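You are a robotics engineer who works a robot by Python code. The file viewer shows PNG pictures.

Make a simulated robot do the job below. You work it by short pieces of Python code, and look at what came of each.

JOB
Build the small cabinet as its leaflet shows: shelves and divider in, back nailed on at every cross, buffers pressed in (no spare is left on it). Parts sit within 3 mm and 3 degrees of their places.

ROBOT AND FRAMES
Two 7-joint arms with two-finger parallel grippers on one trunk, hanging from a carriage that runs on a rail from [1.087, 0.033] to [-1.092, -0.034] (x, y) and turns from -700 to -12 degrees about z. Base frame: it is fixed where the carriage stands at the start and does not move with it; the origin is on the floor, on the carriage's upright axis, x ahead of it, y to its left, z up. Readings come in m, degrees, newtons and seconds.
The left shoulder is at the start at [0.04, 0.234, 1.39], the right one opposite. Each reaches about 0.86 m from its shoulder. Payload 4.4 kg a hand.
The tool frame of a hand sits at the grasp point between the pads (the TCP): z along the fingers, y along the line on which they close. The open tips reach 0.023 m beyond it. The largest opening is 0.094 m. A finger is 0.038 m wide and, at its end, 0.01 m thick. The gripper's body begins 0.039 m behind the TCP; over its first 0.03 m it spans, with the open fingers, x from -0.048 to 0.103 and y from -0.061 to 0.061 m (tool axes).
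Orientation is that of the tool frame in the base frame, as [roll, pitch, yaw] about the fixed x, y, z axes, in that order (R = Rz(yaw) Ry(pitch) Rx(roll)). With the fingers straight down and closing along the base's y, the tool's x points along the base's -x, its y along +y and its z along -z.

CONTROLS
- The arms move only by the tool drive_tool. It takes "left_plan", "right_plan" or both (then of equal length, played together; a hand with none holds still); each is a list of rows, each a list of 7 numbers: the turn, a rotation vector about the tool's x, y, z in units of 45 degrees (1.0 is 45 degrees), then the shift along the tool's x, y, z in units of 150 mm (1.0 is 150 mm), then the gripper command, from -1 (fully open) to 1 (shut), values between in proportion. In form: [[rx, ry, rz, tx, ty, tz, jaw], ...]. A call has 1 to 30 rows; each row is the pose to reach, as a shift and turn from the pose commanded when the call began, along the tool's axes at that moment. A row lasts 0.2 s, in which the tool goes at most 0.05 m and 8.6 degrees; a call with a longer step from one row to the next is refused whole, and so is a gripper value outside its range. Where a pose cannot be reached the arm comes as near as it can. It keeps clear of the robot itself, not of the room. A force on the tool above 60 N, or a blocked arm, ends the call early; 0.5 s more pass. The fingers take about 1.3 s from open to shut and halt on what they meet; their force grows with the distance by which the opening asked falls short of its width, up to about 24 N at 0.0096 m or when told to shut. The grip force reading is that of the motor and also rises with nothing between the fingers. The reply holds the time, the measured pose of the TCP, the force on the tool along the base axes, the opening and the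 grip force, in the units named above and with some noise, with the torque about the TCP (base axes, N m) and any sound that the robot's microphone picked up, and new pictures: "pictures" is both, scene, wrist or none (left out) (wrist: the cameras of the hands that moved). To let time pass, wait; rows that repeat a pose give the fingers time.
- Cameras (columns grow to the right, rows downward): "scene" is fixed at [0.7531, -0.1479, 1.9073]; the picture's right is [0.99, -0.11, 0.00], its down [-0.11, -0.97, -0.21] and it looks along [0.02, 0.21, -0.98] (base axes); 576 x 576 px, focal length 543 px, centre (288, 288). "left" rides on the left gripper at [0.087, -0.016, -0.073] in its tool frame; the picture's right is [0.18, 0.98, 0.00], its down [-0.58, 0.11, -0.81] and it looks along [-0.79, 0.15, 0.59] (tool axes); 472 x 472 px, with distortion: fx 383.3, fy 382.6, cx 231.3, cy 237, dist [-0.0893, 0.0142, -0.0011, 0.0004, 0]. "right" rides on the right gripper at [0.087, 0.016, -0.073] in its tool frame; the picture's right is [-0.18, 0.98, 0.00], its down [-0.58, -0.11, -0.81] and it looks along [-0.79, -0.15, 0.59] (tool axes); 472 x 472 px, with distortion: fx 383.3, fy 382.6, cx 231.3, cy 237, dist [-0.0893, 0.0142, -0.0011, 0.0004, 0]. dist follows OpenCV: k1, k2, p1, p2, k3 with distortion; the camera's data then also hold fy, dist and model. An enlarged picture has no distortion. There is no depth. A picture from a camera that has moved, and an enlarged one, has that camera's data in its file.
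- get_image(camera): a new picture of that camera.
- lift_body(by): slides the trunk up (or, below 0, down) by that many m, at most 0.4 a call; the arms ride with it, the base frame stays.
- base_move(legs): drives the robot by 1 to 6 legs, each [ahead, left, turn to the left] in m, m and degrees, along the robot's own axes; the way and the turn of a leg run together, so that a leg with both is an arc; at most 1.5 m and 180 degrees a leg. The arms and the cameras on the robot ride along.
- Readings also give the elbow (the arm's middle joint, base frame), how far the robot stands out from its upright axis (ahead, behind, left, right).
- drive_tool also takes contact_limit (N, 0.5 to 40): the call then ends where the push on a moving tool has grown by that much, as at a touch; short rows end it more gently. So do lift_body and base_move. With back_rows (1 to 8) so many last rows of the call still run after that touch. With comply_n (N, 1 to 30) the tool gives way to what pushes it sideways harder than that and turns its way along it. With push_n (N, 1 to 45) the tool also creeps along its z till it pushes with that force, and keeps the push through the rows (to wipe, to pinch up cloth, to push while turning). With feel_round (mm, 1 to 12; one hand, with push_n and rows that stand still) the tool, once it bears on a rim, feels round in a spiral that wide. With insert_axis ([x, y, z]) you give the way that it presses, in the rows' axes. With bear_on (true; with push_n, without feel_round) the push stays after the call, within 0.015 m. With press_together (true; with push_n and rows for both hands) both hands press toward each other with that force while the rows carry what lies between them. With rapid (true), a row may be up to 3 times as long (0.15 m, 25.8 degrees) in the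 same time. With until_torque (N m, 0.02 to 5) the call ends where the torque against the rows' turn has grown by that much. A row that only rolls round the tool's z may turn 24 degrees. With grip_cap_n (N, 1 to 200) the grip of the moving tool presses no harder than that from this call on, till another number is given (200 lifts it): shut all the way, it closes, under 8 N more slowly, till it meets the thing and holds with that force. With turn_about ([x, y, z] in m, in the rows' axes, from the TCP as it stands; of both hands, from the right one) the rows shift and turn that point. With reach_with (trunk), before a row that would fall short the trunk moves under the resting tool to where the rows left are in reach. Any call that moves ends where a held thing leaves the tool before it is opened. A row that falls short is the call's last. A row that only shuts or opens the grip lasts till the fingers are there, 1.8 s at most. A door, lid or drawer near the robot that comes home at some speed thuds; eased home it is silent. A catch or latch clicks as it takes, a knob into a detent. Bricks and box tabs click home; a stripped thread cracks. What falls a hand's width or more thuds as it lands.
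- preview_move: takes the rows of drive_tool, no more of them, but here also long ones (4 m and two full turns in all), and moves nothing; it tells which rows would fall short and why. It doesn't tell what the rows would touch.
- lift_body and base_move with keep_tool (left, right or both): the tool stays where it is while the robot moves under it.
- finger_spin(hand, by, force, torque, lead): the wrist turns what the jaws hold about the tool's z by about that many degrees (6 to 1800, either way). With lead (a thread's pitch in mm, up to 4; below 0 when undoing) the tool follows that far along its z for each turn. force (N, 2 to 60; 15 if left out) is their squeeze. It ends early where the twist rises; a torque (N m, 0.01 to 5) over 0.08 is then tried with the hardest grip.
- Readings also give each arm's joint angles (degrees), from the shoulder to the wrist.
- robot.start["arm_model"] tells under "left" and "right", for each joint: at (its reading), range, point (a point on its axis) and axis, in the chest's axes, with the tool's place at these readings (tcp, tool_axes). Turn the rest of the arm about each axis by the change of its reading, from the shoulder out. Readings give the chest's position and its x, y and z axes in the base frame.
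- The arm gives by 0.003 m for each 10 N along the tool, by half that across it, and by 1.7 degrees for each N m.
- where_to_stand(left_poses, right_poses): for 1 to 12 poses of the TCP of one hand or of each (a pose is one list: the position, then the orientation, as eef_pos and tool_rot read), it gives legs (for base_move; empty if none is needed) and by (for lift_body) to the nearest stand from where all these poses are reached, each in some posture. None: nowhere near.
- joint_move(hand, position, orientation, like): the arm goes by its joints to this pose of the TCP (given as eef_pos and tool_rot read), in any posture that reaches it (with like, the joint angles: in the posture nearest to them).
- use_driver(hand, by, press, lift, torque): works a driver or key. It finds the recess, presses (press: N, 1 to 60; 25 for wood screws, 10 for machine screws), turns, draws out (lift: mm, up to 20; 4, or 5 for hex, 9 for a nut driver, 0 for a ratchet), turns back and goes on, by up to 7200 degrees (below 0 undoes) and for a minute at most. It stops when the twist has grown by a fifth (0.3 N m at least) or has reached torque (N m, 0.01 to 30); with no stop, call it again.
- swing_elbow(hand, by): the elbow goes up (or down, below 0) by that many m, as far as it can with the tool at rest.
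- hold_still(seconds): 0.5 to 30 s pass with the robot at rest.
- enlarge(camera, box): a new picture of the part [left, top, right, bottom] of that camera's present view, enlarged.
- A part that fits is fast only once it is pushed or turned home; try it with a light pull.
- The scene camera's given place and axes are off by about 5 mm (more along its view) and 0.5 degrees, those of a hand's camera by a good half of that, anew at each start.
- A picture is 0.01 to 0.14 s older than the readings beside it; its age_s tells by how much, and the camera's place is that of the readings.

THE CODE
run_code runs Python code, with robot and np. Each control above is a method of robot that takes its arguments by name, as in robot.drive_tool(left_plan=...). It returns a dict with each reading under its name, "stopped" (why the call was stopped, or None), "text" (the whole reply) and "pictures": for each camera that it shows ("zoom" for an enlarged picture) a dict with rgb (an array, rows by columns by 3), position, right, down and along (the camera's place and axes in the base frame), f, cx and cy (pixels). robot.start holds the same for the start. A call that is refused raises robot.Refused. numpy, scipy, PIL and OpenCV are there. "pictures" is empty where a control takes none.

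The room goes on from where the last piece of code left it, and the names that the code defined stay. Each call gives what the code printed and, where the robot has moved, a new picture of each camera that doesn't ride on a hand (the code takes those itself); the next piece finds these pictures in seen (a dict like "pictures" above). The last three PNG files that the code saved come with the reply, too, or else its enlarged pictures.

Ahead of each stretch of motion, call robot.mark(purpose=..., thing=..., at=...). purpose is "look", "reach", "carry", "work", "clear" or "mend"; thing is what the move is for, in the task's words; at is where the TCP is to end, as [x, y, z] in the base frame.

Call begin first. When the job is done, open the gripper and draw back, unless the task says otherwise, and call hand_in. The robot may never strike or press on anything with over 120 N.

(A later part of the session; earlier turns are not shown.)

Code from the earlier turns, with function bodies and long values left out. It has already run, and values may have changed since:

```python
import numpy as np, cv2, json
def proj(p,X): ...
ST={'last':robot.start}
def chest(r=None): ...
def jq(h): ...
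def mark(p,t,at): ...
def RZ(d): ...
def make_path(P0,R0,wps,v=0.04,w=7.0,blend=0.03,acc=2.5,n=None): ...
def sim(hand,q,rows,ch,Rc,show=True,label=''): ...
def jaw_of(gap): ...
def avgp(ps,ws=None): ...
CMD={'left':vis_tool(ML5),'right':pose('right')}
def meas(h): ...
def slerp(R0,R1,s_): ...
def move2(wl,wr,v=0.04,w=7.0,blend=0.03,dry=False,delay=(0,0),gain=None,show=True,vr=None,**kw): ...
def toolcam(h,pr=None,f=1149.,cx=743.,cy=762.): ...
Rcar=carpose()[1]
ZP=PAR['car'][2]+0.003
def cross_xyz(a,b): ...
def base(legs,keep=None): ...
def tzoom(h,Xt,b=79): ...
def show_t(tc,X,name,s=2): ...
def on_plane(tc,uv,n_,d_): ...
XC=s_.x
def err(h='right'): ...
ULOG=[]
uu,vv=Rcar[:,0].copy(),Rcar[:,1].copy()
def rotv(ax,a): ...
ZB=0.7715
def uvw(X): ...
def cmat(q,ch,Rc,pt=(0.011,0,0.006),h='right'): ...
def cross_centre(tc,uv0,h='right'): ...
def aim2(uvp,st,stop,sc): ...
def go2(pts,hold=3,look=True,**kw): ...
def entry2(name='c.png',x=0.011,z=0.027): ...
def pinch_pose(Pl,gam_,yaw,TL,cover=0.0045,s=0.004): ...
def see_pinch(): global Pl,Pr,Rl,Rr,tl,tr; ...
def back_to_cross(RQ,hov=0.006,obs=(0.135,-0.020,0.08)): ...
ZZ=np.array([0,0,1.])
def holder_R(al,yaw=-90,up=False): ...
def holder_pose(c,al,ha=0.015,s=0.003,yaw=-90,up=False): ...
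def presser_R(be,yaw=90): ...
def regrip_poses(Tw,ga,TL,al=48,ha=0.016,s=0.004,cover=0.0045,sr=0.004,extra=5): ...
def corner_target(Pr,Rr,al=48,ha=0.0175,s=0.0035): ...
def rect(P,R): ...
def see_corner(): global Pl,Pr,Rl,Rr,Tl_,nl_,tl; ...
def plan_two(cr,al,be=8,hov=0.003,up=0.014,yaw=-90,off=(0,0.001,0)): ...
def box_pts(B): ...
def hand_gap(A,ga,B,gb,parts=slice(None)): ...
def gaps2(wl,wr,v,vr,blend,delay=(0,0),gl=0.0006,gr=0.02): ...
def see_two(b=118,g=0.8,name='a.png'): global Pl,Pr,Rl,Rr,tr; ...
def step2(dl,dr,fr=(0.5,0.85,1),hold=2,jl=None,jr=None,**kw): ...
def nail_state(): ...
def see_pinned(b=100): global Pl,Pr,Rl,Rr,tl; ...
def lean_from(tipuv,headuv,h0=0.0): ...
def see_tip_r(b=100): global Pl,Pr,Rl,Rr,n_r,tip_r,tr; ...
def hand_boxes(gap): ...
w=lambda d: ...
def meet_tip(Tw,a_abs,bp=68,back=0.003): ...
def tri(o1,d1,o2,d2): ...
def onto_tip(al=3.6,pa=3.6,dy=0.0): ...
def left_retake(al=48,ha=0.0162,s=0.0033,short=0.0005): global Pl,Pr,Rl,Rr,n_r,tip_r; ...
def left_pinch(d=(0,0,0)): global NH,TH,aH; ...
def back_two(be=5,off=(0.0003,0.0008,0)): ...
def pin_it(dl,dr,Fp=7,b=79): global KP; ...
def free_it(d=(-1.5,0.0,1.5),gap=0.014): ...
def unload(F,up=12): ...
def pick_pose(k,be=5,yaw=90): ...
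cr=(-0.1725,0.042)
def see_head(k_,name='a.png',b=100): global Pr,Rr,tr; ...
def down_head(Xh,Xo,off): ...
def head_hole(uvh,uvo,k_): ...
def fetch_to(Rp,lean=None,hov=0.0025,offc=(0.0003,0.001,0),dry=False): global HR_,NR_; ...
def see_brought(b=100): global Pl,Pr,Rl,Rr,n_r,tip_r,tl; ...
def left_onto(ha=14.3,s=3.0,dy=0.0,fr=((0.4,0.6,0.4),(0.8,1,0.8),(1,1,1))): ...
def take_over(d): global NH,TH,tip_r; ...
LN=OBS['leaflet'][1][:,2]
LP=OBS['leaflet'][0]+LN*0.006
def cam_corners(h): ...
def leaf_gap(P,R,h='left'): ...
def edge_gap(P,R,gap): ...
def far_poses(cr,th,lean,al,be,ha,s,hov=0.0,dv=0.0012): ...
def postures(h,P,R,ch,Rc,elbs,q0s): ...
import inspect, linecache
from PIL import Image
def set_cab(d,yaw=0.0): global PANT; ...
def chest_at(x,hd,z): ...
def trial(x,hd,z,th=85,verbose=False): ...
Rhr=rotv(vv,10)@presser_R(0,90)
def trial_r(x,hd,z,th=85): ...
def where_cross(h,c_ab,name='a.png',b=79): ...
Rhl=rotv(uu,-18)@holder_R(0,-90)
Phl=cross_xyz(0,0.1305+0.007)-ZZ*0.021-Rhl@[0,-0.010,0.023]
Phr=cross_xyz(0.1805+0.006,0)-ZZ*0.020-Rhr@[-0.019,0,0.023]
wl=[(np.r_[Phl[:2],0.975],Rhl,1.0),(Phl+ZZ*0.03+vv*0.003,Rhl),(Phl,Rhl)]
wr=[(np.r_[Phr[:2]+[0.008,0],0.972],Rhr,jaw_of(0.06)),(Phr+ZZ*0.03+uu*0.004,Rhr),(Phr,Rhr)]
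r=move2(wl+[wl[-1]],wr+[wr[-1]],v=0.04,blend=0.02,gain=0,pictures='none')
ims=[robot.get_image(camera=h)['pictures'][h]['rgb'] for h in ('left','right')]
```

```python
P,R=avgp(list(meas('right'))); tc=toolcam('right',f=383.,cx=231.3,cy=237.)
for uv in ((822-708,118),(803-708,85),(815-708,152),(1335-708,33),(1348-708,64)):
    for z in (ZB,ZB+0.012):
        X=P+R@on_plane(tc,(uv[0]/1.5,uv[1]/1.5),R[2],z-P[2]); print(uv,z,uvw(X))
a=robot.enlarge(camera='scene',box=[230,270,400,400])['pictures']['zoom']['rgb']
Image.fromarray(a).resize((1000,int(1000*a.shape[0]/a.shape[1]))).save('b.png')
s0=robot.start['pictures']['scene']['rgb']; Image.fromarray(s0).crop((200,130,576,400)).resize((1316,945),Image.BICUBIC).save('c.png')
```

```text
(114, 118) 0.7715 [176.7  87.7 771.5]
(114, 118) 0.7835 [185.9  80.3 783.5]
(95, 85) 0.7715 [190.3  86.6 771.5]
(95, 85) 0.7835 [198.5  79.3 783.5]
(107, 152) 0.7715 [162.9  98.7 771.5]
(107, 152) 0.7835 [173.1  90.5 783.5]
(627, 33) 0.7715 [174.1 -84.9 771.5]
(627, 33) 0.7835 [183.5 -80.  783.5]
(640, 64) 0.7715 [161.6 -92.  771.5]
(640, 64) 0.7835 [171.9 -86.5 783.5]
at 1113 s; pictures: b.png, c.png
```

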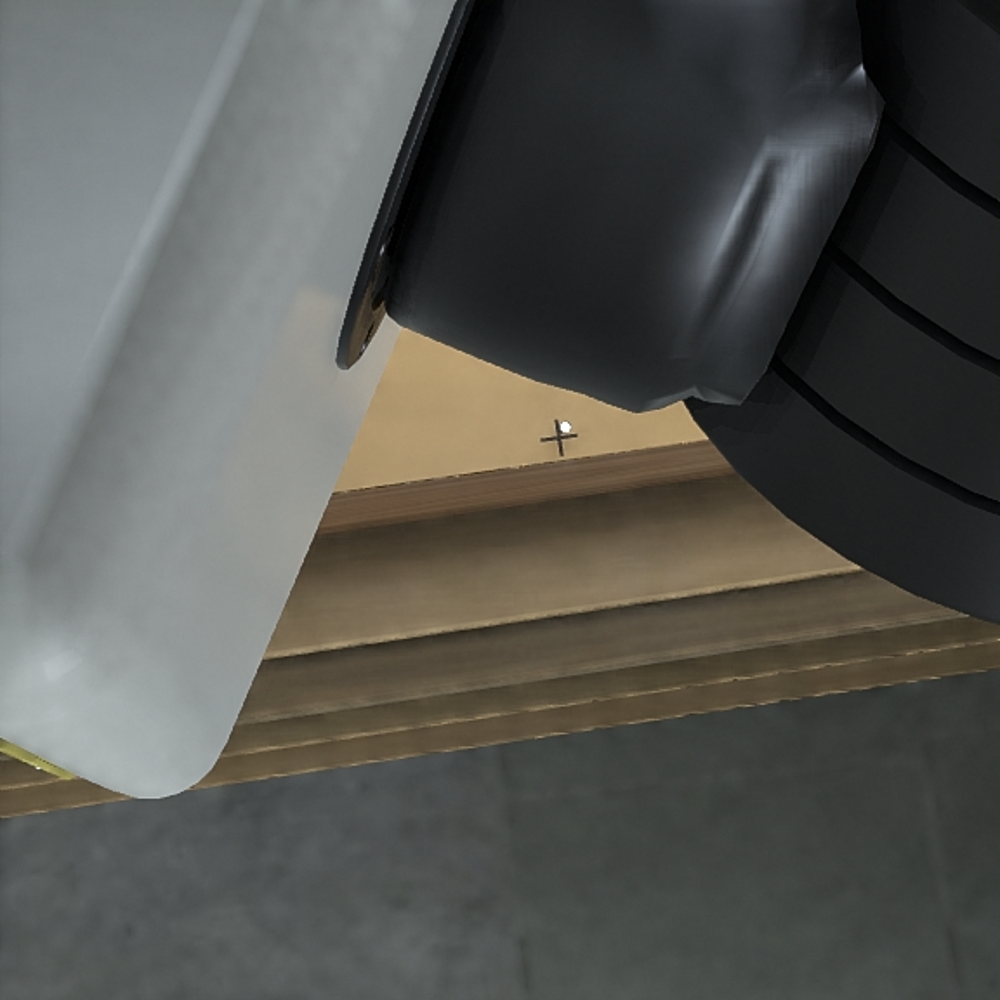

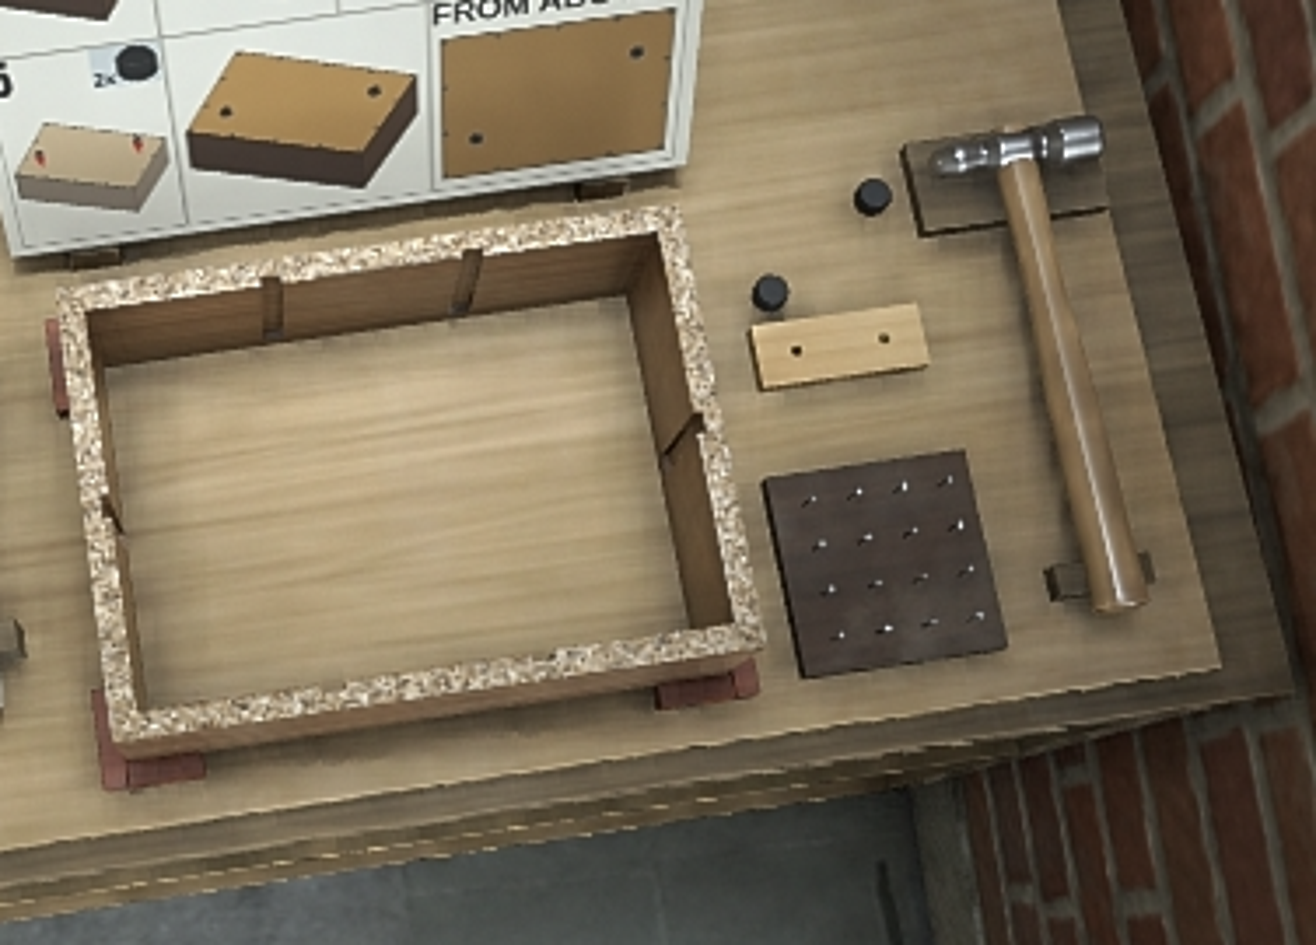

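```python
ks=sorted([int(k_[4:]) for k_ in linecache.cache if k_.startswith('code') and k_[4:].isdigit()])
src={n:''.join(linecache.cache[f'code{n}'][2]) for n in ks}
from scipy.optimize import minimize
print(LP,LN)
def poses3(cr,th,ga,ro,al,ha,s,be,dth=0.0,rp=0.0,e=0.0035,ey=0.0,dv=0.0012):
    """holder by azimuth th, pitch ga and roll ro; the nail lies at al to its fingers; presser by pitch be, azimuth offset and roll"""
    f0=RZ(-th)@uu; Rh=rotv(f0,ro)@holder_R(ga,-90-th); n=Rh@[np.sin(np.radians(al)),0,np.cos(np.radians(al))]; f=Rh@[-np.cos(np.radians(al)),0,np.sin(np.radians(al))]
    T=cross_xyz(*cr)+vv*dv; Ph=T-n*ha+f*s-Rh@[-0.019,0,0.023]; Rp=rotv(RZ(dth)@f0,rp)@presser_R(be,90-th+dth); H=T-n*0.0262
    return (Ph,Rh),(H-Rp@[-0.019+e,ey,0.023],Rp),n
def report(cr,*a,**k):
    A,B,n=poses3(cr,*a,**k)
    return dict(tip=round(np.degrees(np.arccos(-n[2])),1),head=round(np.degrees(np.arccos(n@B[1][:,2])),1),edge=round(edge_gap(*A,0.002)*1000,1),edge_open=round(edge_gap(*A,0.007)*1000,1),leaf=round(min(leaf_gap(*A))*1000,1),fing=round(hand_gap(A,0.001,B,0.0,slice(0,2))*1000,1),body=round(hand_gap(A,0.001,B,0.0,slice(2,None))*1000,1))
for th in (35,40,44,48):
    for ga,ha in ((33,0.0155),(36,0.0175),(39,0.0195)):
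        for ro in (0,5,-5):
            print(th,ga,ha,ro,{k_:float(v_) for k_,v_ in report((0,0.1225),th,ga,ro,ga+8,ha,0.003,53-ga,rp=ro).items()})
```

```text
[0.8288 0.3672 0.9325] [ 0.0272 -0.8656  0.5   ]
35 33 0.0155 0 {'tip': 8.0, 'head': 12.0, 'edge': -5.8, 'edge_open': -5.8, 'leaf': 18.0, 'fing': 2.6, 'body': 4.1}
35 33 0.0155 5 {'tip': 9.4, 'head': 12.0, 'edge': -6.7, 'edge_open': -6.9, 'leaf': 18.9, 'fing': 2.6, 'body': 4.1}
35 33 0.0155 -5 {'tip': 9.4, 'head': 12.0, 'edge': -4.8, 'edge_open': -4.8, 'leaf': 17.1, 'fing': 2.6, 'body': 4.1}
35 36 0.0175 0 {'tip': 8.0, 'head': 9.0, 'edge': -5.4, 'edge_open': -5.4, 'leaf': 14.8, 'fing': 1.8, 'body': 3.2}
35 36 0.0175 5 {'tip': 9.4, 'head': 9.0, 'edge': -6.4, 'edge_open': -6.6, 'leaf': 15.3, 'fing': 1.8, 'body': 3.2}
35 36 0.0175 -5 {'tip': 9.4, 'head': 9.0, 'edge': -4.4, 'edge_open': -4.4, 'leaf': 14.3, 'fing': 1.8, 'body': 3.2}
35 39 0.0195 0 {'tip': 8.0, 'head': 6.0, 'edge': -5.0, 'edge_open': -5.0, 'leaf': 11.8, 'fing': 0.7, 'body': 2.2}
35 39 0.0195 5 {'tip': 9.4, 'head': 6.0, 'edge': -6.0, 'edge_open': -6.2, 'leaf': 11.9, 'fing': 0.7, 'body': 2.2}
35 39 0.0195 -5 {'tip': 9.4, 'head': 6.0, 'edge': -4.3, 'edge_open': -4.3, 'leaf': 11.7, 'fing': 0.7, 'body': 2.2}
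40 33 0.0155 0 {'tip': 8.0, 'head': 12.0, 'edge': -3.6, 'edge_open': -5.2, 'leaf': 8.1, 'fing': 2.6, 'body': 4.1}
40 33 0.0155 5 {'tip': 9.4, 'head': 12.0, 'edge': -4.0, 'edge_open': -6.4, 'leaf': 8.9, 'fing': 2.6, 'body': 4.1}
40 33 0.0155 -5 {'tip': 9.4, 'head': 12.0, 'edge': -2.6, 'edge_open': -4.6, 'leaf': 7.2, 'fing': 2.6, 'body': 4.1}
40 36 0.0175 0 {'tip': 8.0, 'head': 9.0, 'edge': -3.7, 'edge_open': -5.4, 'leaf': 4.9, 'fing': 1.8, 'body': 3.2}
40 36 0.0175 5 {'tip': 9.4, 'head': 9.0, 'edge': -4.6, 'edge_open': -6.6, 'leaf': 5.3, 'fing': 1.8, 'body': 3.2}
40 36 0.0175 -5 {'tip': 9.4, 'head': 9.0, 'edge': -3.3, 'edge_open': -4.2, 'leaf': 4.4, 'fing': 1.8, 'body': 3.2}
40 39 0.0195 0 {'tip': 8.0, 'head': 6.0, 'edge': -4.4, 'edge_open': -5.0, 'leaf': 2.0, 'fing': 0.7, 'body': 2.2}
40 39 0.0195 5 {'tip': 9.4, 'head': 6.0, 'edge': -5.3, 'edge_open': -6.2, 'leaf': 2.0, 'fing': 0.7, 'body': 2.2}
40 39 0.0195 -5 {'tip': 9.4, 'head': 6.0, 'edge': -4.0, 'edge_open': -4.0, 'leaf': 1.9, 'fing': 0.7, 'body': 2.2}
44 33 0.0155 0 {'tip': 8.0, 'head': 12.0, 'edge': -2.0, 'edge_open': -3.6, 'leaf': 0.6, 'fing': 2.6, 'body': 4.1}
44 33 0.0155 5 {'tip': 9.4, 'head': 12.0, 'edge': -2.9, 'edge_open': -4.7, 'leaf': 1.4, 'fing': 2.6, 'body': 4.1}
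44 33 0.0155 -5 {'tip': 9.4, 'head': 12.0, 'edge': -1.0, 'edge_open': -2.4, 'leaf': -0.2, 'fing': 2.6, 'body': 4.1}
44 36 0.0175 0 {'tip': 8.0, 'head': 9.0, 'edge': -1.9, 'edge_open': -4.2, 'leaf': -2.5, 'fing': 1.8, 'body': 3.2}
44 36 0.0175 5 {'tip': 9.4, 'head': 9.0, 'edge': -2.8, 'edge_open': -4.8, 'leaf': -2.1, 'fing': 1.8, 'body': 3.2}
44 36 0.0175 -5 {'tip': 9.4, 'head': 9.0, 'edge': -1.5, 'edge_open': -3.1, 'leaf': -3.0, 'fing': 1.8, 'body': 3.2}
44 39 0.0195 0 {'tip': 8.0, 'head': 6.0, 'edge': -2.5, 'edge_open': -4.4, 'leaf': -5.4, 'fing': 0.7, 'body': 2.2}
44 39 0.0195 5 {'tip': 9.4, 'head': 6.0, 'edge': -3.5, 'edge_open': -5.6, 'leaf': -5.3, 'fing': 0.7, 'body': 2.2}
44 39 0.0195 -5 {'tip': 9.4, 'head': 6.0, 'edge': -1.5, 'edge_open': -3.8, 'leaf': -5.5, 'fing': 0.7, 'body': 2.2}
48 33 0.0155 0 {'tip': 8.0, 'head': 12.0, 'edge': -0.3, 'edge_open': -2.0, 'leaf': -6.3, 'fing': 2.6, 'body': 4.1}
48 33 0.0155 5 {'tip': 9.4, 'head': 12.0, 'edge': -1.3, 'edge_open': -3.1, 'leaf': -5.6, 'fing': 2.6, 'body': 4.1}
48 33 0.0155 -5 {'tip': 9.4, 'head': 12.0, 'edge': 0.1, 'edge_open': -0.8, 'leaf': -7.1, 'fing': 2.6, 'body': 4.1}
48 36 0.0175 0 {'tip': 8.0, 'head': 9.0, 'edge': -0.7, 'edge_open': -2.5, 'leaf': -9.5, 'fing': 1.8, 'body': 3.2}
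48 36 0.0175 5 {'tip': 9.4, 'head': 9.0, 'edge': -1.7, 'edge_open': -3.1, 'leaf': -9.1, 'fing': 1.8, 'body': 3.2}
48 36 0.0175 -5 {'tip': 9.4, 'head': 9.0, 'edge': 0.2, 'edge_open': -1.3, 'leaf': -9.9, 'fing': 1.8, 'body': 3.2}
48 39 0.0195 0 {'tip': 8.0, 'head': 6.0, 'edge': -0.6, 'edge_open': -2.5, 'leaf': -12.3, 'fing': 0.7, 'body': 2.2}
48 39 0.0195 5 {'tip': 9.4, 'head': 6.0, 'edge': -1.6, 'edge_open': -3.7, 'leaf': -12.2, 'fing': 0.7, 'body': 2.2}
48 39 0.0195 -5 {'tip': 9.4, 'head': 6.0, 'edge': 0.1, 'edge_open': -1.3, 'leaf': -12.3, 'fing': 0.7, 'body': 2.2}
at 1113 s; pictures: none, as the robot has not moved
```

```python
for x in ULOG:
    if len(x)>3 and isinstance(x[3],str) and x[3]!='ramp': print(x[0],(np.array(x[1])*1000).round(1),np.array(x[2]).round(1),x[3:])
for n in list(range(444,500)):
    s_=src[n].strip().split('\n'); print(n,' | '.join(l[:110] for l in s_[-2:]))
```

```text
np.array([0.0095,0.0,hz_+0.026]); cr=(-0.1725,0.042) | r=to_cross(cr,hov=0.008); hover_look(cr)
446 GV=gv_here(); print(GV*1000) | F,im=set_side(cr,T_,lx,(T_[1]-Y0)*1000*0.6,F=15.0); ims=[im]; strip(ims); pl=lean_view(cr,'b.png',50)
447 GZ=np.array([0,0,0.00038]) | F=stroke(F,2.2,gv=GZ,lat=(-0.2,0.0),extra=0.3,rate=1.35); strip(ims); tc3=point_view(0.0095)
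448 tc2=look_t([0.010,0,0.010],118,'a.png',marks=[[0.0095,Y0,-0.0025],[0.0095,Y0,0.0235]])
449 reseat(np.array([0.0122,-0.001,0.0342]),4.2,22)
450 r=robot.drive_tool(right_plan=[[0,0,0,0,0,0,1]]*2,grip_cap_n=200,pictures='none'); upd(r,False); JAW['right']= | TIP=np.array([0.0122-0.0015,-0.0005+0.0007,0.0341]); upright(cr); hover_look(cr)
451 GV=gv_here(); print(GV*1000) | F,im=set_side(cr,T_+[0.0005,0,0],lx,(T_[1]-Y0)*1000*0.6,F=16.0); ims=[im]; strip(ims); pl=lean_view(cr,'b.png'
452 F=stroke(F,2.4,gv=np.array([-0.00001,0.000055,0.00038]),lat=(0.6,-1.0),extra=1.2,rate=1.3,Fl=37); strip(ims); 
453 tc2=look_t([0.010,0,0.010],118,'a.png',marks=[[0.0123,Y0,-0.0013],[0.008,Y0,0.0235]],g=0.6); pl=lean_view(cr,'
454 r=robot.drive_tool(right_plan=to_rows(P,R,rows,[1.0]*len(rows)),pictures='none'); upd(r,False); CMD['right']=r | tc2=look_t([0.010,0,0.010],118,'a.png',marks=[[0.0119,Y0,-0.0013],[0.0075,Y0,0.0245]],g=0.6); pl=lean_view(cr,
455 r=robot.drive_tool(right_plan=[[0,0,0,0,0,0,jaw_of(0.0050)]],pictures='none'); upd(r,False); JAW['right']=jaw_ | tc2=look_t([0.012,0,0.024],118,'a.png',marks=MK)
456 r=robot.drive_tool(right_plan=[[0,0,0,0,0,0,1]]*2,grip_cap_n=200,pictures='none'); upd(r,False); JAW['right']= | TIP=np.array([0.0055+0.0025,0.0003,0.0350]); upright(cr); hover_look(cr)
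457     except Exception as e: |         print(f,e)
458     except Exception as e: |         print(f,e)
459 for k_ in ks[-16:-2]: |     print('#---',k_); print(''.join(linecache.cache['code%d'%k_][2]))
460 F,im=set_side(cr,T_,lx*0.9,(T_[1]-Y0)*600,F=15.0); ims=[im]; strip(ims); pl=lean_view(cr,'b.png',50) | print(inspect.getsource(strip))
461 F=stroke(F,3.3,gv=GZ,lat=(0.0,-0.25),extra=0.6,rate=1.3); strip(ims); tc3=point_view(0.0106)
462 print([ (x[0],x[1].round(4),x[2]) for x in ULOG if x[3]=='stroke']) | print(np.mean([x[0] for x in meas('right')],0),CMD['right'][0])
463 sim('right',jq('right'),rows,*chest(),label='sim') | print(inspect.getsource(err)); print(inspect.getsource(meas)); print(inspect.getsource(upd))
464 reseat(np.array([0.012,-0.001,0.0340]),10,22)
465 for k_ in range(228,252): |     print('#---',k_); print(''.join(linecache.cache['code%d'%k_][2]))
466 Image.fromarray(cv2.resize(p2['rgb'][::-1,::-1],None,fx=2,fy=2,interpolation=cv2.INTER_CUBIC)).save('b.png') | ps=robot.enlarge(camera='scene',box=[60,260,380,420])['pictures']['zoom']; Image.fromarray(cv2.resize(ps['rgb'
467     except Exception as e: print(f,e) | print(Rh.round(3))
468 Image.fromarray(cv2.resize(pL['rgb'][::-1,::-1],None,fx=2,fy=2,interpolation=cv2.INTER_CUBIC)).save('a.png') | print(OBS)
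469 Image.fromarray(cv2.resize(pw['rgb'][::-1,::-1],None,fx=2,fy=2,interpolation=cv2.INTER_CUBIC)).save('b.png') | for f in [flip,onz,on_plane,uv2,cor,arm_spheres]: print(inspect.getsource(f))
470 for uv,z in (((203,322),ZB),((873,386),ZB),((98,433),ZB),((690,497),ZB),((708,377),ZB+0.03),((793,383),ZB+0.03 | print(MOUNT['left'],AM['left']['range'])
471 for P_,R_,_ in rows: print(uvw(P_),[ (uvw(P_+R_@np.array(x))-[0,0,771.5]).round(0).tolist() for x in ([0.103,- | print(robot.preview_move(left_plan=to_rows(*CMD['left'],rows,[0]*len(rows)))['text'])
472 pL=robot.get_image(camera='left')['pictures']['left'] | Image.fromarray(cv2.resize(pL['rgb'][::-1,::-1],None,fx=2,fy=2,interpolation=cv2.INTER_CUBIC)).save('b.png')
473 Xh=Ra.T@(H2-Pa); Xt=Ra.T@(T2-Pa); print(Xh*1000,Xt*1000) | tl=look_t((Xh+Xt)/2,100,h='left',g=0.6,marks=[Xh,Xt])
474     print(r['left_finger_gap'],r['left_grasp_force'],r['left_contact_force']) |     tl=look_t((Xh+Xt)/2,100,h='left',g=0.6,marks=[Xh,Xt])
475 Pa,Ra=avgp(list(meas('left'))); print(r['stopped'],r['left_finger_gap'],r['left_contact_force'],uvw(Pa+Ra@CN)) | tl=look_t((Xh+Xt)/2,100,h='left',g=0.6,marks=[Xh,Xt],name='b.png')
476 Pa,Ra=avgp(list(meas('left'))); Xh=Ra.T@(H2n-Pa); Xt=Ra.T@(T2n-Pa); print(r['stopped'],Xh*1000,Xt*1000,(err('l | tl=look_t((Xh+Xt)/2,100,h='left',g=0.6,marks=[Xh,Xt])
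477     print(r['left_finger_gap'],r['left_grasp_force'],r['left_contact_force']) |     tl=look_t([-0.02,0,0.0225],100,h='left',g=0.6,marks=[[-0.011,0,0.0228],[-0.0186,0,0.0228]])
478     sim('left',jq('left'),make_path(*CMD['left'],[(np.array([0.55,0.14,0.97]),slerp(R,Rl_,0.4)),(Pl_,Rl_)]),*c |     sim('right',jq('right'),make_path(*CMD['right'],[(Ph-Rh[:,2]*0.05,Rh),(Ph,Rh)]),*chest())
479 mark('mend','nail',Ph) | move2(wl,wr,v=0.04,vr=0.02,blend=0.02,dry=True)
480 tr=look_t((Xh+Xe)/2,118,g=0.8,marks=[Xh,Xe]) | tl=look_t(HL+[0.004,0,0],100,h='left',name='b.png',g=0.7,marks=[HL,Rl.T@(Pr+Rr@[0.0186,0.006,0.023]-Pl),Rl.T@(
481 Pr2,Rr2=avgp(list(meas('right'))); Xh=Rr2.T@(Pr+Rr@Xs-Pr2); print(Xh*1000,r['right_contact_force'],(err()*1000 | tr2=look_t([0.012,0,0.018],100,g=0.7,marks=[Xh,[0.0118,Y0,0.0088],[0.0118,Y0,0.0283]])
482 Pr3,Rr3=avgp(list(meas('right'))); print((Rr3.T@(Pr3-Pr2)*1000).round(1)) | tr3=look_t([0.012,0,0.018],100,g=0.7,marks=[[0.0118,Y0,0.0088],[0.0118,Y0,0.0283]])
483 wr=[(Pr-Rr[:,2]*0.008+[0.008,0,0],Rr),(Pe+[0.03,0,0.06],Rd),(Pe+[0,0,0.02],Rd),(Pe,Rd)] | move2(wl,wr,v=0.04,vr=0.025,blend=0.012,delay=(0,1),dry=True)
484 r=move2(wl,wr,v=0.04,vr=0.025,blend=0.012,delay=(0,1),pictures='none',show=False,gain=0) | print('err',(err()*1000).round(1),r['right_finger_gap'],r['left_elbow']); hover_look(cr)
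485 n_=Rcar[:,0]; Xw=cross_xyz(*cr); A=[on_plane(pl,flip(*p),n_,Xw@n_+o) for p,o in (((492,182),-0.002),((462,470) | print([(Rd.T@(a-A[1])*1000).round(1) for a in A])
486     out.append(im) | Image.fromarray(np.hstack(out)).save('a.png')
487 F,im=set_side(cr,T_,np.radians(1.0),(T_[1]-Y0)*600,F=14.5); ims=[im]; strip(ims); pl=lean_view(cr,'b.png',50) | print(np.mean([x[0] for x in meas('right')],0),CMD['right'][0])
488     print('hf',round(hf,1),'D',round(D1,1),round(D2,1),'F',F,'z',r['right_eef_pos'][2],'gap',r['right_finger_g | F=jab(F,lat=(0.1,-0.4)); strip(ims); tc3=point_view(0.0106)
489 for k_ in (408,409,410,411,412,413,414): |     print('#---',k_); print(''.join(linecache.cache['code%d'%k_][2])[:900])
490 print(inspect.getsource(give)); print(XC); print(inspect.getsource(track)); print(inspect.getsource(fk)); prin
491 print(r['right_mean force'],np.mean([x[0] for x in meas('right')],0)) | tc2=look_t([0.010,0,0.010],118,'a.png',marks=[[0.0106,Y0,-0.0025],[0.0106,Y0,0.0235]],g=0.6); tc3=point_view(0
492     s=''.join(linecache.cache['code%d'%k_][2]).strip() |     print('#---',k_); print(s[:620])
493     s=''.join(linecache.cache['code%d'%k_][2]).strip() |     print('#---',k_); print(s[-520:])
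494     tc2=look_t([0.012,0,0.024],118,'a.png',marks=MK); p=lzoom(spot+[0,0,0.008],40); Image.fromarray(p['rgb'][: | reseat(np.array([0.0113,-0.001,0.0343]),0.0,22)
495 Image.fromarray(np.hstack([cv2.resize(pr['rgb'],None,fx=1.6,fy=1.6),cv2.resize(plf['rgb'][::-1,::-1],None,fx=1 | p=lzoom(spot+[0,0.01,0.003],120); Image.fromarray(cv2.resize(p['rgb'][::-1,::-1],None,fx=2,fy=2,interpolation=
496 Rg_=down(yw); Pg=Tn_-Rg_@[-0.011,0,0]; Pg[2]=ZP+0.0285 | sim('left',jq('left'),make_path(*CMD['left'],[(Pg+[-0.06,0,0.06],slerp(RL,Rg_,0.6)),(Pg+[0,0,0.03],Rg_),(Pg,Rg
497     Prr,Rrr=CMD['right']; Ph=np.array([0.78,0.15,1.025]); rr=make_path(Prr,Rrr,[(Prr+[0.02,0,0.04],Rrr),(np.ar |     print(robot.preview_move(left_plan=to_rows(*CMD['left'],rows,[0]*len(rows)),right_plan=to_rows(Prr,Rrr,rr,
498     rows=make_path(Pl,Rl,wl,0.04,8); sim('left',jq('left'),rows,*chest()) |     o=track('left',jq('left'),[x[:2] for x in rows],[c_]*len(rows),[Rc0]*len(rows)); print(np.array([x[0][1] f
499 Pa,Ra=avgp(list(meas('left'))); Xh=Ra.T@(Hn-Pa); Xt=Ra.T@(Tn_-Pa); print(Xh*1000,Xt*1000,(err('left')*1000).ro | tl=look_t((Xh+Xt)/2,100,h='left',g=0.6,marks=[Xh,Xt])
at 1113 s; pictures: none, as the robot has not moved
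```

```python
def poses4(cr,th,ga,al,ha,s,be,side=1,gap=0.090,dth=0.0,rp=0.0,e=0.0035,ey=0.0035,dv=0.0012):
    return poses3(cr,th,ga,0,al,ha,s,be,dth,rp,e,side*(gap/2+ey),dv)
def report4(cr,*a,gap=0.09,**k):
    A,B,n=poses4(cr,*a,gap=gap,**k)
    d=dict(tip=np.degrees(np.arccos(-n[2])),head=np.degrees(np.arccos(min(1,n@B[1][:,2]))),edge=edge_gap(*A,0.002)*1000,edge_open=edge_gap(*A,0.007)*1000,leaf=min(leaf_gap(*A))*1000,leafR=min(leaf_gap(*B,h='right'))*1000,fing=hand_gap(A,0.001,B,gap,slice(0,2))*1000,body=hand_gap(A,0.001,B,gap,slice(2,None))*1000)
    return {k_:round(float(v_),1) for k_,v_ in d.items()}
for th,ga,ha in ((42,28,0.0155),(42,29,0.016),(42,30,0.017),(30,24,0.016)):
    for be in (6,9,12):
        for dth in (0,15,-15):
            print(th,ga,ha,'be',be,'dth',dth,report4((0,0.1225),th,ga,ga+10,ha,0.003,be,dth=dth))
```

```text
42 28 0.0155 be 6 dth 0 {'tip': 10.0, 'head': 4.0, 'edge': 0.2, 'edge_open': -1.2, 'leaf': 12.3, 'leafR': 63.8, 'fing': 1.3, 'body': -3.1}
42 28 0.0155 be 6 dth 15 {'tip': 10.0, 'head': 4.5, 'edge': 0.2, 'edge_open': -1.2, 'leaf': 12.3, 'leafR': 51.3, 'fing': 0.6, 'body': -8.9}
42 28 0.0155 be 6 dth -15 {'tip': 10.0, 'head': 4.5, 'edge': 0.2, 'edge_open': -1.2, 'leaf': 12.3, 'leafR': 81.5, 'fing': -0.7, 'body': -5.7}
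42 28 0.0155 be 9 dth 0 {'tip': 10.0, 'head': 1.0, 'edge': 0.2, 'edge_open': -1.2, 'leaf': 12.3, 'leafR': 65.9, 'fing': 1.4, 'body': -0.0}
42 28 0.0155 be 9 dth 15 {'tip': 10.0, 'head': 2.7, 'edge': 0.2, 'edge_open': -1.2, 'leaf': 12.3, 'leafR': 52.8, 'fing': 0.7, 'body': -6.2}
42 28 0.0155 be 9 dth -15 {'tip': 10.0, 'head': 2.7, 'edge': 0.2, 'edge_open': -1.2, 'leaf': 12.3, 'leafR': 84.1, 'fing': -0.6, 'body': -2.8}
42 28 0.0155 be 12 dth 0 {'tip': 10.0, 'head': 2.0, 'edge': 0.2, 'edge_open': -1.2, 'leaf': 12.3, 'leafR': 67.9, 'fing': 1.5, 'body': 3.0}
42 28 0.0155 be 12 dth 15 {'tip': 10.0, 'head': 3.5, 'edge': 0.2, 'edge_open': -1.2, 'leaf': 12.3, 'leafR': 54.2, 'fing': 0.8, 'body': -5.6}
42 28 0.0155 be 12 dth -15 {'tip': 10.0, 'head': 3.5, 'edge': 0.2, 'edge_open': -1.2, 'leaf': 12.3, 'leafR': 86.6, 'fing': -0.5, 'body': 0.2}
42 29 0.016 be 6 dth 0 {'tip': 10.0, 'head': 4.0, 'edge': -0.3, 'edge_open': -1.7, 'leaf': 11.0, 'leafR': 63.8, 'fing': 1.2, 'body': -2.2}
42 29 0.016 be 6 dth 15 {'tip': 10.0, 'head': 4.5, 'edge': -0.3, 'edge_open': -1.7, 'leaf': 11.0, 'leafR': 51.3, 'fing': 0.5, 'body': -8.7}
42 29 0.016 be 6 dth -15 {'tip': 10.0, 'head': 4.5, 'edge': -0.3, 'edge_open': -1.7, 'leaf': 11.0, 'leafR': 81.5, 'fing': -0.8, 'body': -4.8}
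42 29 0.016 be 9 dth 0 {'tip': 10.0, 'head': 1.0, 'edge': -0.3, 'edge_open': -1.7, 'leaf': 11.0, 'leafR': 65.9, 'fing': 1.3, 'body': 0.8}
42 29 0.016 be 9 dth 15 {'tip': 10.0, 'head': 2.7, 'edge': -0.3, 'edge_open': -1.7, 'leaf': 11.0, 'leafR': 52.8, 'fing': 0.6, 'body': -6.0}
42 29 0.016 be 9 dth -15 {'tip': 10.0, 'head': 2.7, 'edge': -0.3, 'edge_open': -1.7, 'leaf': 11.0, 'leafR': 84.1, 'fing': -0.7, 'body': -1.9}
42 29 0.016 be 12 dth 0 {'tip': 10.0, 'head': 2.0, 'edge': -0.3, 'edge_open': -1.7, 'leaf': 11.0, 'leafR': 67.9, 'fing': 1.4, 'body': 3.8}
42 29 0.016 be 12 dth 15 {'tip': 10.0, 'head': 3.5, 'edge': -0.3, 'edge_open': -1.7, 'leaf': 11.0, 'leafR': 54.2, 'fing': 0.8, 'body': -4.8}
42 29 0.016 be 12 dth -15 {'tip': 10.0, 'head': 3.5, 'edge': -0.3, 'edge_open': -1.7, 'leaf': 11.0, 'leafR': 86.6, 'fing': -0.6, 'body': 1.0}
42 30 0.017 be 6 dth 0 {'tip': 10.0, 'head': 4.0, 'edge': 0.2, 'edge_open': -1.3, 'leaf': 10.0, 'leafR': 63.8, 'fing': 0.8, 'body': -1.7}
42 30 0.017 be 6 dth 15 {'tip': 10.0, 'head': 4.5, 'edge': 0.2, 'edge_open': -1.3, 'leaf': 10.0, 'leafR': 51.3, 'fing': 0.1, 'body': -7.5}
42 30 0.017 be 6 dth -15 {'tip': 10.0, 'head': 4.5, 'edge': 0.2, 'edge_open': -1.3, 'leaf': 10.0, 'leafR': 81.5, 'fing': -1.2, 'body': -4.2}
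42 30 0.017 be 9 dth 0 {'tip': 10.0, 'head': 1.0, 'edge': 0.2, 'edge_open': -1.3, 'leaf': 10.0, 'leafR': 65.9, 'fing': 0.9, 'body': 1.4}
42 30 0.017 be 9 dth 15 {'tip': 10.0, 'head': 2.7, 'edge': 0.2, 'edge_open': -1.3, 'leaf': 10.0, 'leafR': 52.8, 'fing': 0.2, 'body': -6.3}
42 30 0.017 be 9 dth -15 {'tip': 10.0, 'head': 2.7, 'edge': 0.2, 'edge_open': -1.3, 'leaf': 10.0, 'leafR': 84.1, 'fing': -1.1, 'body': -1.3}
42 30 0.017 be 12 dth 0 {'tip': 10.0, 'head': 2.0, 'edge': 0.2, 'edge_open': -1.3, 'leaf': 10.0, 'leafR': 67.9, 'fing': 1.0, 'body': 4.3}
42 30 0.017 be 12 dth 15 {'tip': 10.0, 'head': 3.5, 'edge': 0.2, 'edge_open': -1.3, 'leaf': 10.0, 'leafR': 54.2, 'fing': 0.3, 'body': -4.0}
42 30 0.017 be 12 dth -15 {'tip': 10.0, 'head': 3.5, 'edge': 0.2, 'edge_open': -1.3, 'leaf': 10.0, 'leafR': 86.6, 'fing': -1.0, 'body': 1.6}
30 24 0.016 be 6 dth 0 {'tip': 10.0, 'head': 4.0, 'edge': -0.2, 'edge_open': -0.2, 'leaf': 43.2, 'leafR': 52.7, 'fing': 0.2, 'body': -8.3}
30 24 0.016 be 6 dth 15 {'tip': 10.0, 'head': 4.5, 'edge': -0.2, 'edge_open': -0.2, 'leaf': 43.2, 'leafR': 44.9, 'fing': -0.5, 'body': -9.4}
30 24 0.016 be 6 dth -15 {'tip': 10.0, 'head': 4.5, 'edge': -0.2, 'edge_open': -0.2, 'leaf': 43.2, 'leafR': 66.3, 'fing': -2.0, 'body': -9.2}
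30 24 0.016 be 9 dth 0 {'tip': 10.0, 'head': 1.0, 'edge': -0.2, 'edge_open': -0.2, 'leaf': 43.2, 'leafR': 54.3, 'fing': 0.3, 'body': -5.2}
30 24 0.016 be 9 dth 15 {'tip': 10.0, 'head': 2.7, 'edge': -0.2, 'edge_open': -0.2, 'leaf': 43.2, 'leafR': 45.8, 'fing': -0.4, 'body': -9.3}
30 24 0.016 be 9 dth -15 {'tip': 10.0, 'head': 2.7, 'edge': -0.2, 'edge_open': -0.2, 'leaf': 43.2, 'leafR': 68.5, 'fing': -1.9, 'body': -7.1}
30 24 0.016 be 12 dth 0 {'tip': 10.0, 'head': 2.0, 'edge': -0.2, 'edge_open': -0.2, 'leaf': 43.2, 'leafR': 55.8, 'fing': 0.4, 'body': -2.1}
30 24 0.016 be 12 dth 15 {'tip': 10.0, 'head': 3.5, 'edge': -0.2, 'edge_open': -0.2, 'leaf': 43.2, 'leafR': 46.6, 'fing': -0.3, 'body': -7.8}
30 24 0.016 be 12 dth -15 {'tip': 10.0, 'head': 3.5, 'edge': -0.2, 'edge_open': -0.2, 'leaf': 43.2, 'leafR': 70.6, 'fing': -1.8, 'body': -5.0}
at 1113 s; pictures: none, as the robot has not moved
```

```python
for h in CMD: CMD[h]=avgp(list(meas(h)))
c_,Rc_=chest(); b0=np.array(ST['last']['robot x, y, heading'])
TH_=45; F0=RZ(-TH_)@uu; G0=np.cross(ZZ,F0); RF=np.c_[F0,G0,ZZ]
print(np.exp(XC))
for u_ in (0.09,0.0,-0.09):
    for side,gap in ((1,0.076),(-1,0.076),(0,0.0)):
        A,B,n=poses4((u_,0.1225),TH_,29,40,0.0162,0.003,11,side=side,gap=gap)
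        pk=pick_pose((3,1),13,45); P,R=CMD['right']
        rows=make_path(P,R,[(P+ZZ*0.06+uu*0.01,R),(pk[0]+ZZ*0.1,pk[1]),pk,(pk[0]+ZZ*0.16,pk[1]),(B[0]+ZZ*0.04,B[1]),B],0.04,7,0.02)
        q=sim('right',jq('right'),rows,c_,Rc_,show=side==0,label='right')
        pt=(-0.0155,side*(gap/2+0.003),0.023)
        print(u_,side,'offset along G',round((B[1]@[0,pt[1],0])@G0,3),(RF.T@cmat(q,c_,Rc_,pt=pt)@RF).round(2).tolist())
        if side==1: print(report4((u_,0.1225),TH_,29,40,0.0162,0.003,11,side=1,gap=gap),report4((u_,0.1225),TH_,29,40,0.0162,0.003,11,side=-1,gap=gap))
    P,R=CMD['left']; rows=make_path(P,R,[(P+ZZ*0.06,R),(A[0]+ZZ*0.04,A[1]),A],0.04,7,0.02); sim('left',jq('left'),rows,c_,Rc_,label='left')
```

```text
[0.0005 0.0007 0.0083 0.0003 0.0228 0.0001]
0.09 1 offset along G -0.041 [[1.0, -0.0, -0.2], [-0.0, 0.89, 0.07], [-0.2, 0.07, 0.47]]
{'tip': 11.0, 'head': 0.0, 'edge': 0.5, 'edge_open': -0.7, 'leaf': 5.8, 'leafR': 75.2, 'fing': 1.4, 'body': 2.9} {'tip': 11.0, 'head': 0.0, 'edge': 0.5, 'edge_open': -0.7, 'leaf': 5.8, 'leafR': 126.1, 'fing': 1.4, 'body': 2.9}
0.09 -1 offset along G 0.041 [[1.01, 0.04, -0.2], [0.04, 0.92, 0.18], [-0.2, 0.18, 0.48]]
right 26 rows q [  43.   42. -102.  103.   40.  -50.    3.] elb [1.158 0.004 1.267] err 0.0 0.0 margin 24.0 j 3 {'nails': (0.028, 'body')}
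0.09 0 offset along G 0.0 [[0.95, 0.02, -0.2], [0.02, 0.9, 0.12], [-0.2, 0.12, 0.42]]
left 13 rows q [ 28.   5. -77.  72.  50. -54. -46.] elb [0.542 0.327 1.16 ] err 0.0 0.0 margin 28.0 j 2 {'leaflet': (0.018, 'cam'), 'carcass': (0.044, 'body'), 'nails': (0.021, 'body')}
0.0 1 offset along G -0.041 [[0.96, 0.01, -0.22], [0.01, 0.93, 0.02], [-0.22, 0.02, 0.47]]
{'tip': 11.0, 'head': 0.0, 'edge': 0.4, 'edge_open': -0.7, 'leaf': 5.8, 'leafR': 75.3, 'fing': 1.4, 'body': 2.9} {'tip': 11.0, 'head': 0.0, 'edge': 0.4, 'edge_open': -0.7, 'leaf': 5.8, 'leafR': 126.1, 'fing': 1.4, 'body': 2.9}
0.0 -1 offset along G 0.041 [[0.97, 0.04, -0.22], [0.04, 0.96, 0.15], [-0.22, 0.15, 0.47]]
right 27 rows q [  38.   33. -101.  105.   31.  -59.   12.] elb [1.116 0.024 1.226] err 0.0 0.0 margin 24.0 j 3 {'nails': (0.029, 'body')}
0.0 0 offset along G 0.0 [[0.91, 0.03, -0.21], [0.03, 0.95, 0.08], [-0.21, 0.08, 0.42]]
left 13 rows q [ 23.  18. -78.  88.  46. -53. -41.] elb [0.452 0.343 1.156] err 0.0 0.0 margin 29.0 j 2 {'leaflet': (0.018, 'cam'), 'carcass': (0.044, 'body'), 'nails': (0.021, 'body')}
-0.09 1 offset along G -0.041 [[0.92, 0.01, -0.23], [0.01, 0.97, -0.03], [-0.23, -0.03, 0.48]]
{'tip': 11.0, 'head': 0.0, 'edge': 0.4, 'edge_open': -0.7, 'leaf': 5.9, 'leafR': 75.3, 'fing': 1.4, 'body': 2.9} {'tip': 11.0, 'head': 0.0, 'edge': 0.4, 'edge_open': -0.7, 'leaf': 5.9, 'leafR': 126.2, 'fing': 1.4, 'body': 2.9}
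-0.09 -1 offset along G 0.041 [[0.95, 0.04, -0.23], [0.04, 0.98, 0.12], [-0.23, 0.12, 0.48]]
right 29 rows q [  33.   23. -100.  104.   25.  -67.   19.] elb [1.058 0.044 1.187] err 0.0 0.0 margin 22.0 j 4 {'nails': (0.028, 'body')}
-0.09 0 offset along G 0.0 [[0.88, 0.02, -0.23], [0.02, 0.98, 0.04], [-0.23, 0.04, 0.43]]
left 13 rows q [ 19.  30. -79.  99.  44. -50. -41.] elb [0.369 0.349 1.171] err 0.0 0.0 margin 29.0 j 2 {'leaflet': (0.018, 'cam'), 'carcass': (0.044, 'body'), 'nails': (0.021, 'body')}
at 1113 s; pictures: none, as the robot has not moved
```

```python
GA=29.5; AL=41.5; BR=13; HA=0.0163; S_=0.0028; BP=11; GP=0.076; DV=0.0016
HX=np.array([-0.016,0,0.0203]); PP=np.array([-0.0155,GP/2+0.0032,0.023])
Rhold=holder_R(GA,-90-TH_); Rfetch=presser_R(AL-GA+BR,90-TH_); Rpress=presser_R(BP,90-TH_)
def site(): return cross_xyz(*cr)+vv*DV
def hold_at(hov,back=0.0):
    A,B,n=poses3(cr,TH_,GA,0,AL,HA,S_,BP,dv=DV); return A[0]+ZZ*hov-F0*back,A[1]
cr=(0.09,0.1225); k=(3,1)
print(report4(cr,TH_,GA,AL,HA,S_,BP,side=1,gap=GP,dv=DV))
A,B,n=poses3(cr,TH_,GA,0,AL,HA,S_,BP,dv=DV); Pf=site()-n*0.0262-Rfetch@HX
print('hand-over gaps',round(hand_gap(A,0.014,(Pf,Rfetch),0.003,slice(0,2))*1000,1),round(hand_gap(A,0.014,(Pf,Rfetch),0.003,slice(2,None))*1000,1),'leaf at wait',np.round(leaf_gap(*hold_at(0.02,0.010)),4))
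Pk,Rk_=pick_pose(k,BR,90-TH_); Pw,Rw=hold_at(0.02,0.010)
Pl,Rl=CMD['left']; Pr,Rr=CMD['right']
wl=[(Pl+ZZ*0.04+vv*0.004,Rl,1.0),(Pl+ZZ*0.085+uu*0.02,slerp(Rl,Rw,0.3)),(Pw+ZZ*0.035-vv*0.004,Rw,jaw_of(0.014)),(Pw,Rw)]
wr=[(Pr+uu*0.03+ZZ*0.01-vv*0.005,Rr),(Pk+ZZ*0.065,Rk_,jaw_of(0.018)),(Pk+ZZ*0.014,Rk_)]
rows=make_path(*CMD['left'],wl,0.03,7,0.02); print('leaf',[round(min(leaf_gap(x[0],x[1]))*1000) for x in rows],'edge',[round(edge_gap(x[0],x[1],0.014)*1000) for x in rows])
rows=make_path(*CMD['right'],wr,0.03,7,0.02); print([uvw(x[0]+x[1]@[-0.019,0,0.023]).round(0).tolist() for x in rows])
move2(wl,wr,v=0.03,blend=0.02,dry=True)
```

```text
{'tip': 12.0, 'head': 1.0, 'edge': 0.6, 'edge_open': -0.4, 'leaf': 4.7, 'leafR': 75.1, 'fing': 1.8, 'body': 3.7}
hand-over gaps 0.5 3.6 leaf at wait [0.0086 0.0395 0.0587]
leaf [13, 20, 30, 39, 46, 49, 50, 53, 44, 34, 22, 12, 9] edge [2, 4, 25, 42, 56, 58, 57, 55, 54, 52, 39, 23, 18]
[[192.0, -2.0, 868.0], [207.0, -6.0, 873.0], [222.0, -18.0, 875.0], [229.0, -34.0, 874.0], [237.0, -50.0, 872.0], [245.0, -67.0, 870.0], [254.0, -84.0, 868.0], [263.0, -100.0, 866.0], [270.0, -114.0, 860.0], [272.0, -118.0, 836.0], [272.0, -118.0, 819.0], [272.0, -118.0, 813.0]]
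sim left 13 rows q [ 28.   7. -76.  77.  50. -56. -44.] elb [0.528 0.338 1.162] err 0.0 0.0 margin 29.0 j 2 {'leaflet': (0.021, 'cam'), 'nails': (0.027, 'body')}
sim right 13 rows q [  37.   59. -119.   79.   63.   -5.  -33.] elb [ 1.187 -0.11   1.307] err 0.0 0.0 margin 23.0 j 3 {'carcass': (0.046, 'body'), 'nails': (0.026, 'body')}
arm to arm 0.178
every row is in reach
at 1113 s; pictures: scene
```

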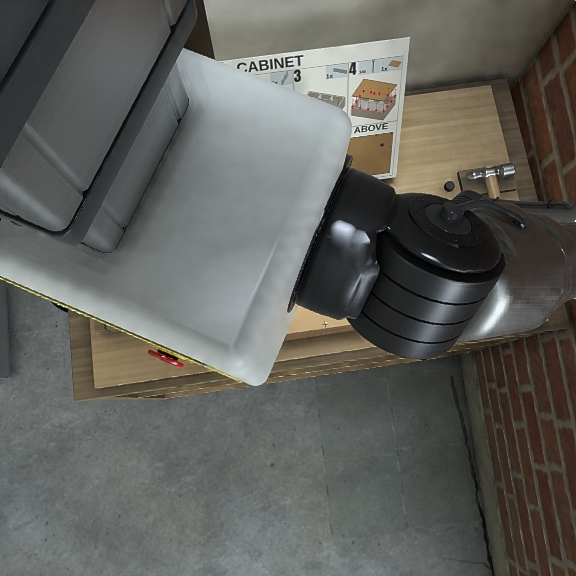

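```python
mark('reach','nail',Pk)
r=move2(wl+[wl[-1]],wr+[wr[-1]],v=0.03,blend=0.02,gain=0,show=False,pictures='none'); print(r['stopped'],r['right_joint angles'],r['left_joint angles'],r['left_contact_force'],(err('left')*1000).round(1))
see_head(k)
ims=[robot.get_image(camera=h)['pictures'][h]['rgb'] for h in ('left','right')]
Image.fromarray(np.hstack(ims)).resize((1888,944),Image.BICUBIC).save('b.png')
```

```text
None [35.8, 59.2, -117.4, 79.0, 62.7, -6.0, -33.3] [27.9, 7.4, -76.0, 77.6, 49.1, -56.3, -43.0] [-1.3, 0.1, 0.4] [-2.4 -0.6 -1.1]
head in tool [-11.6   1.2  33.2] expected [-11.6   1.2  33.2] dia None err [-1.4 -1.1  0.7]
at 1117 s; pictures: scene, a.png, b.png
```

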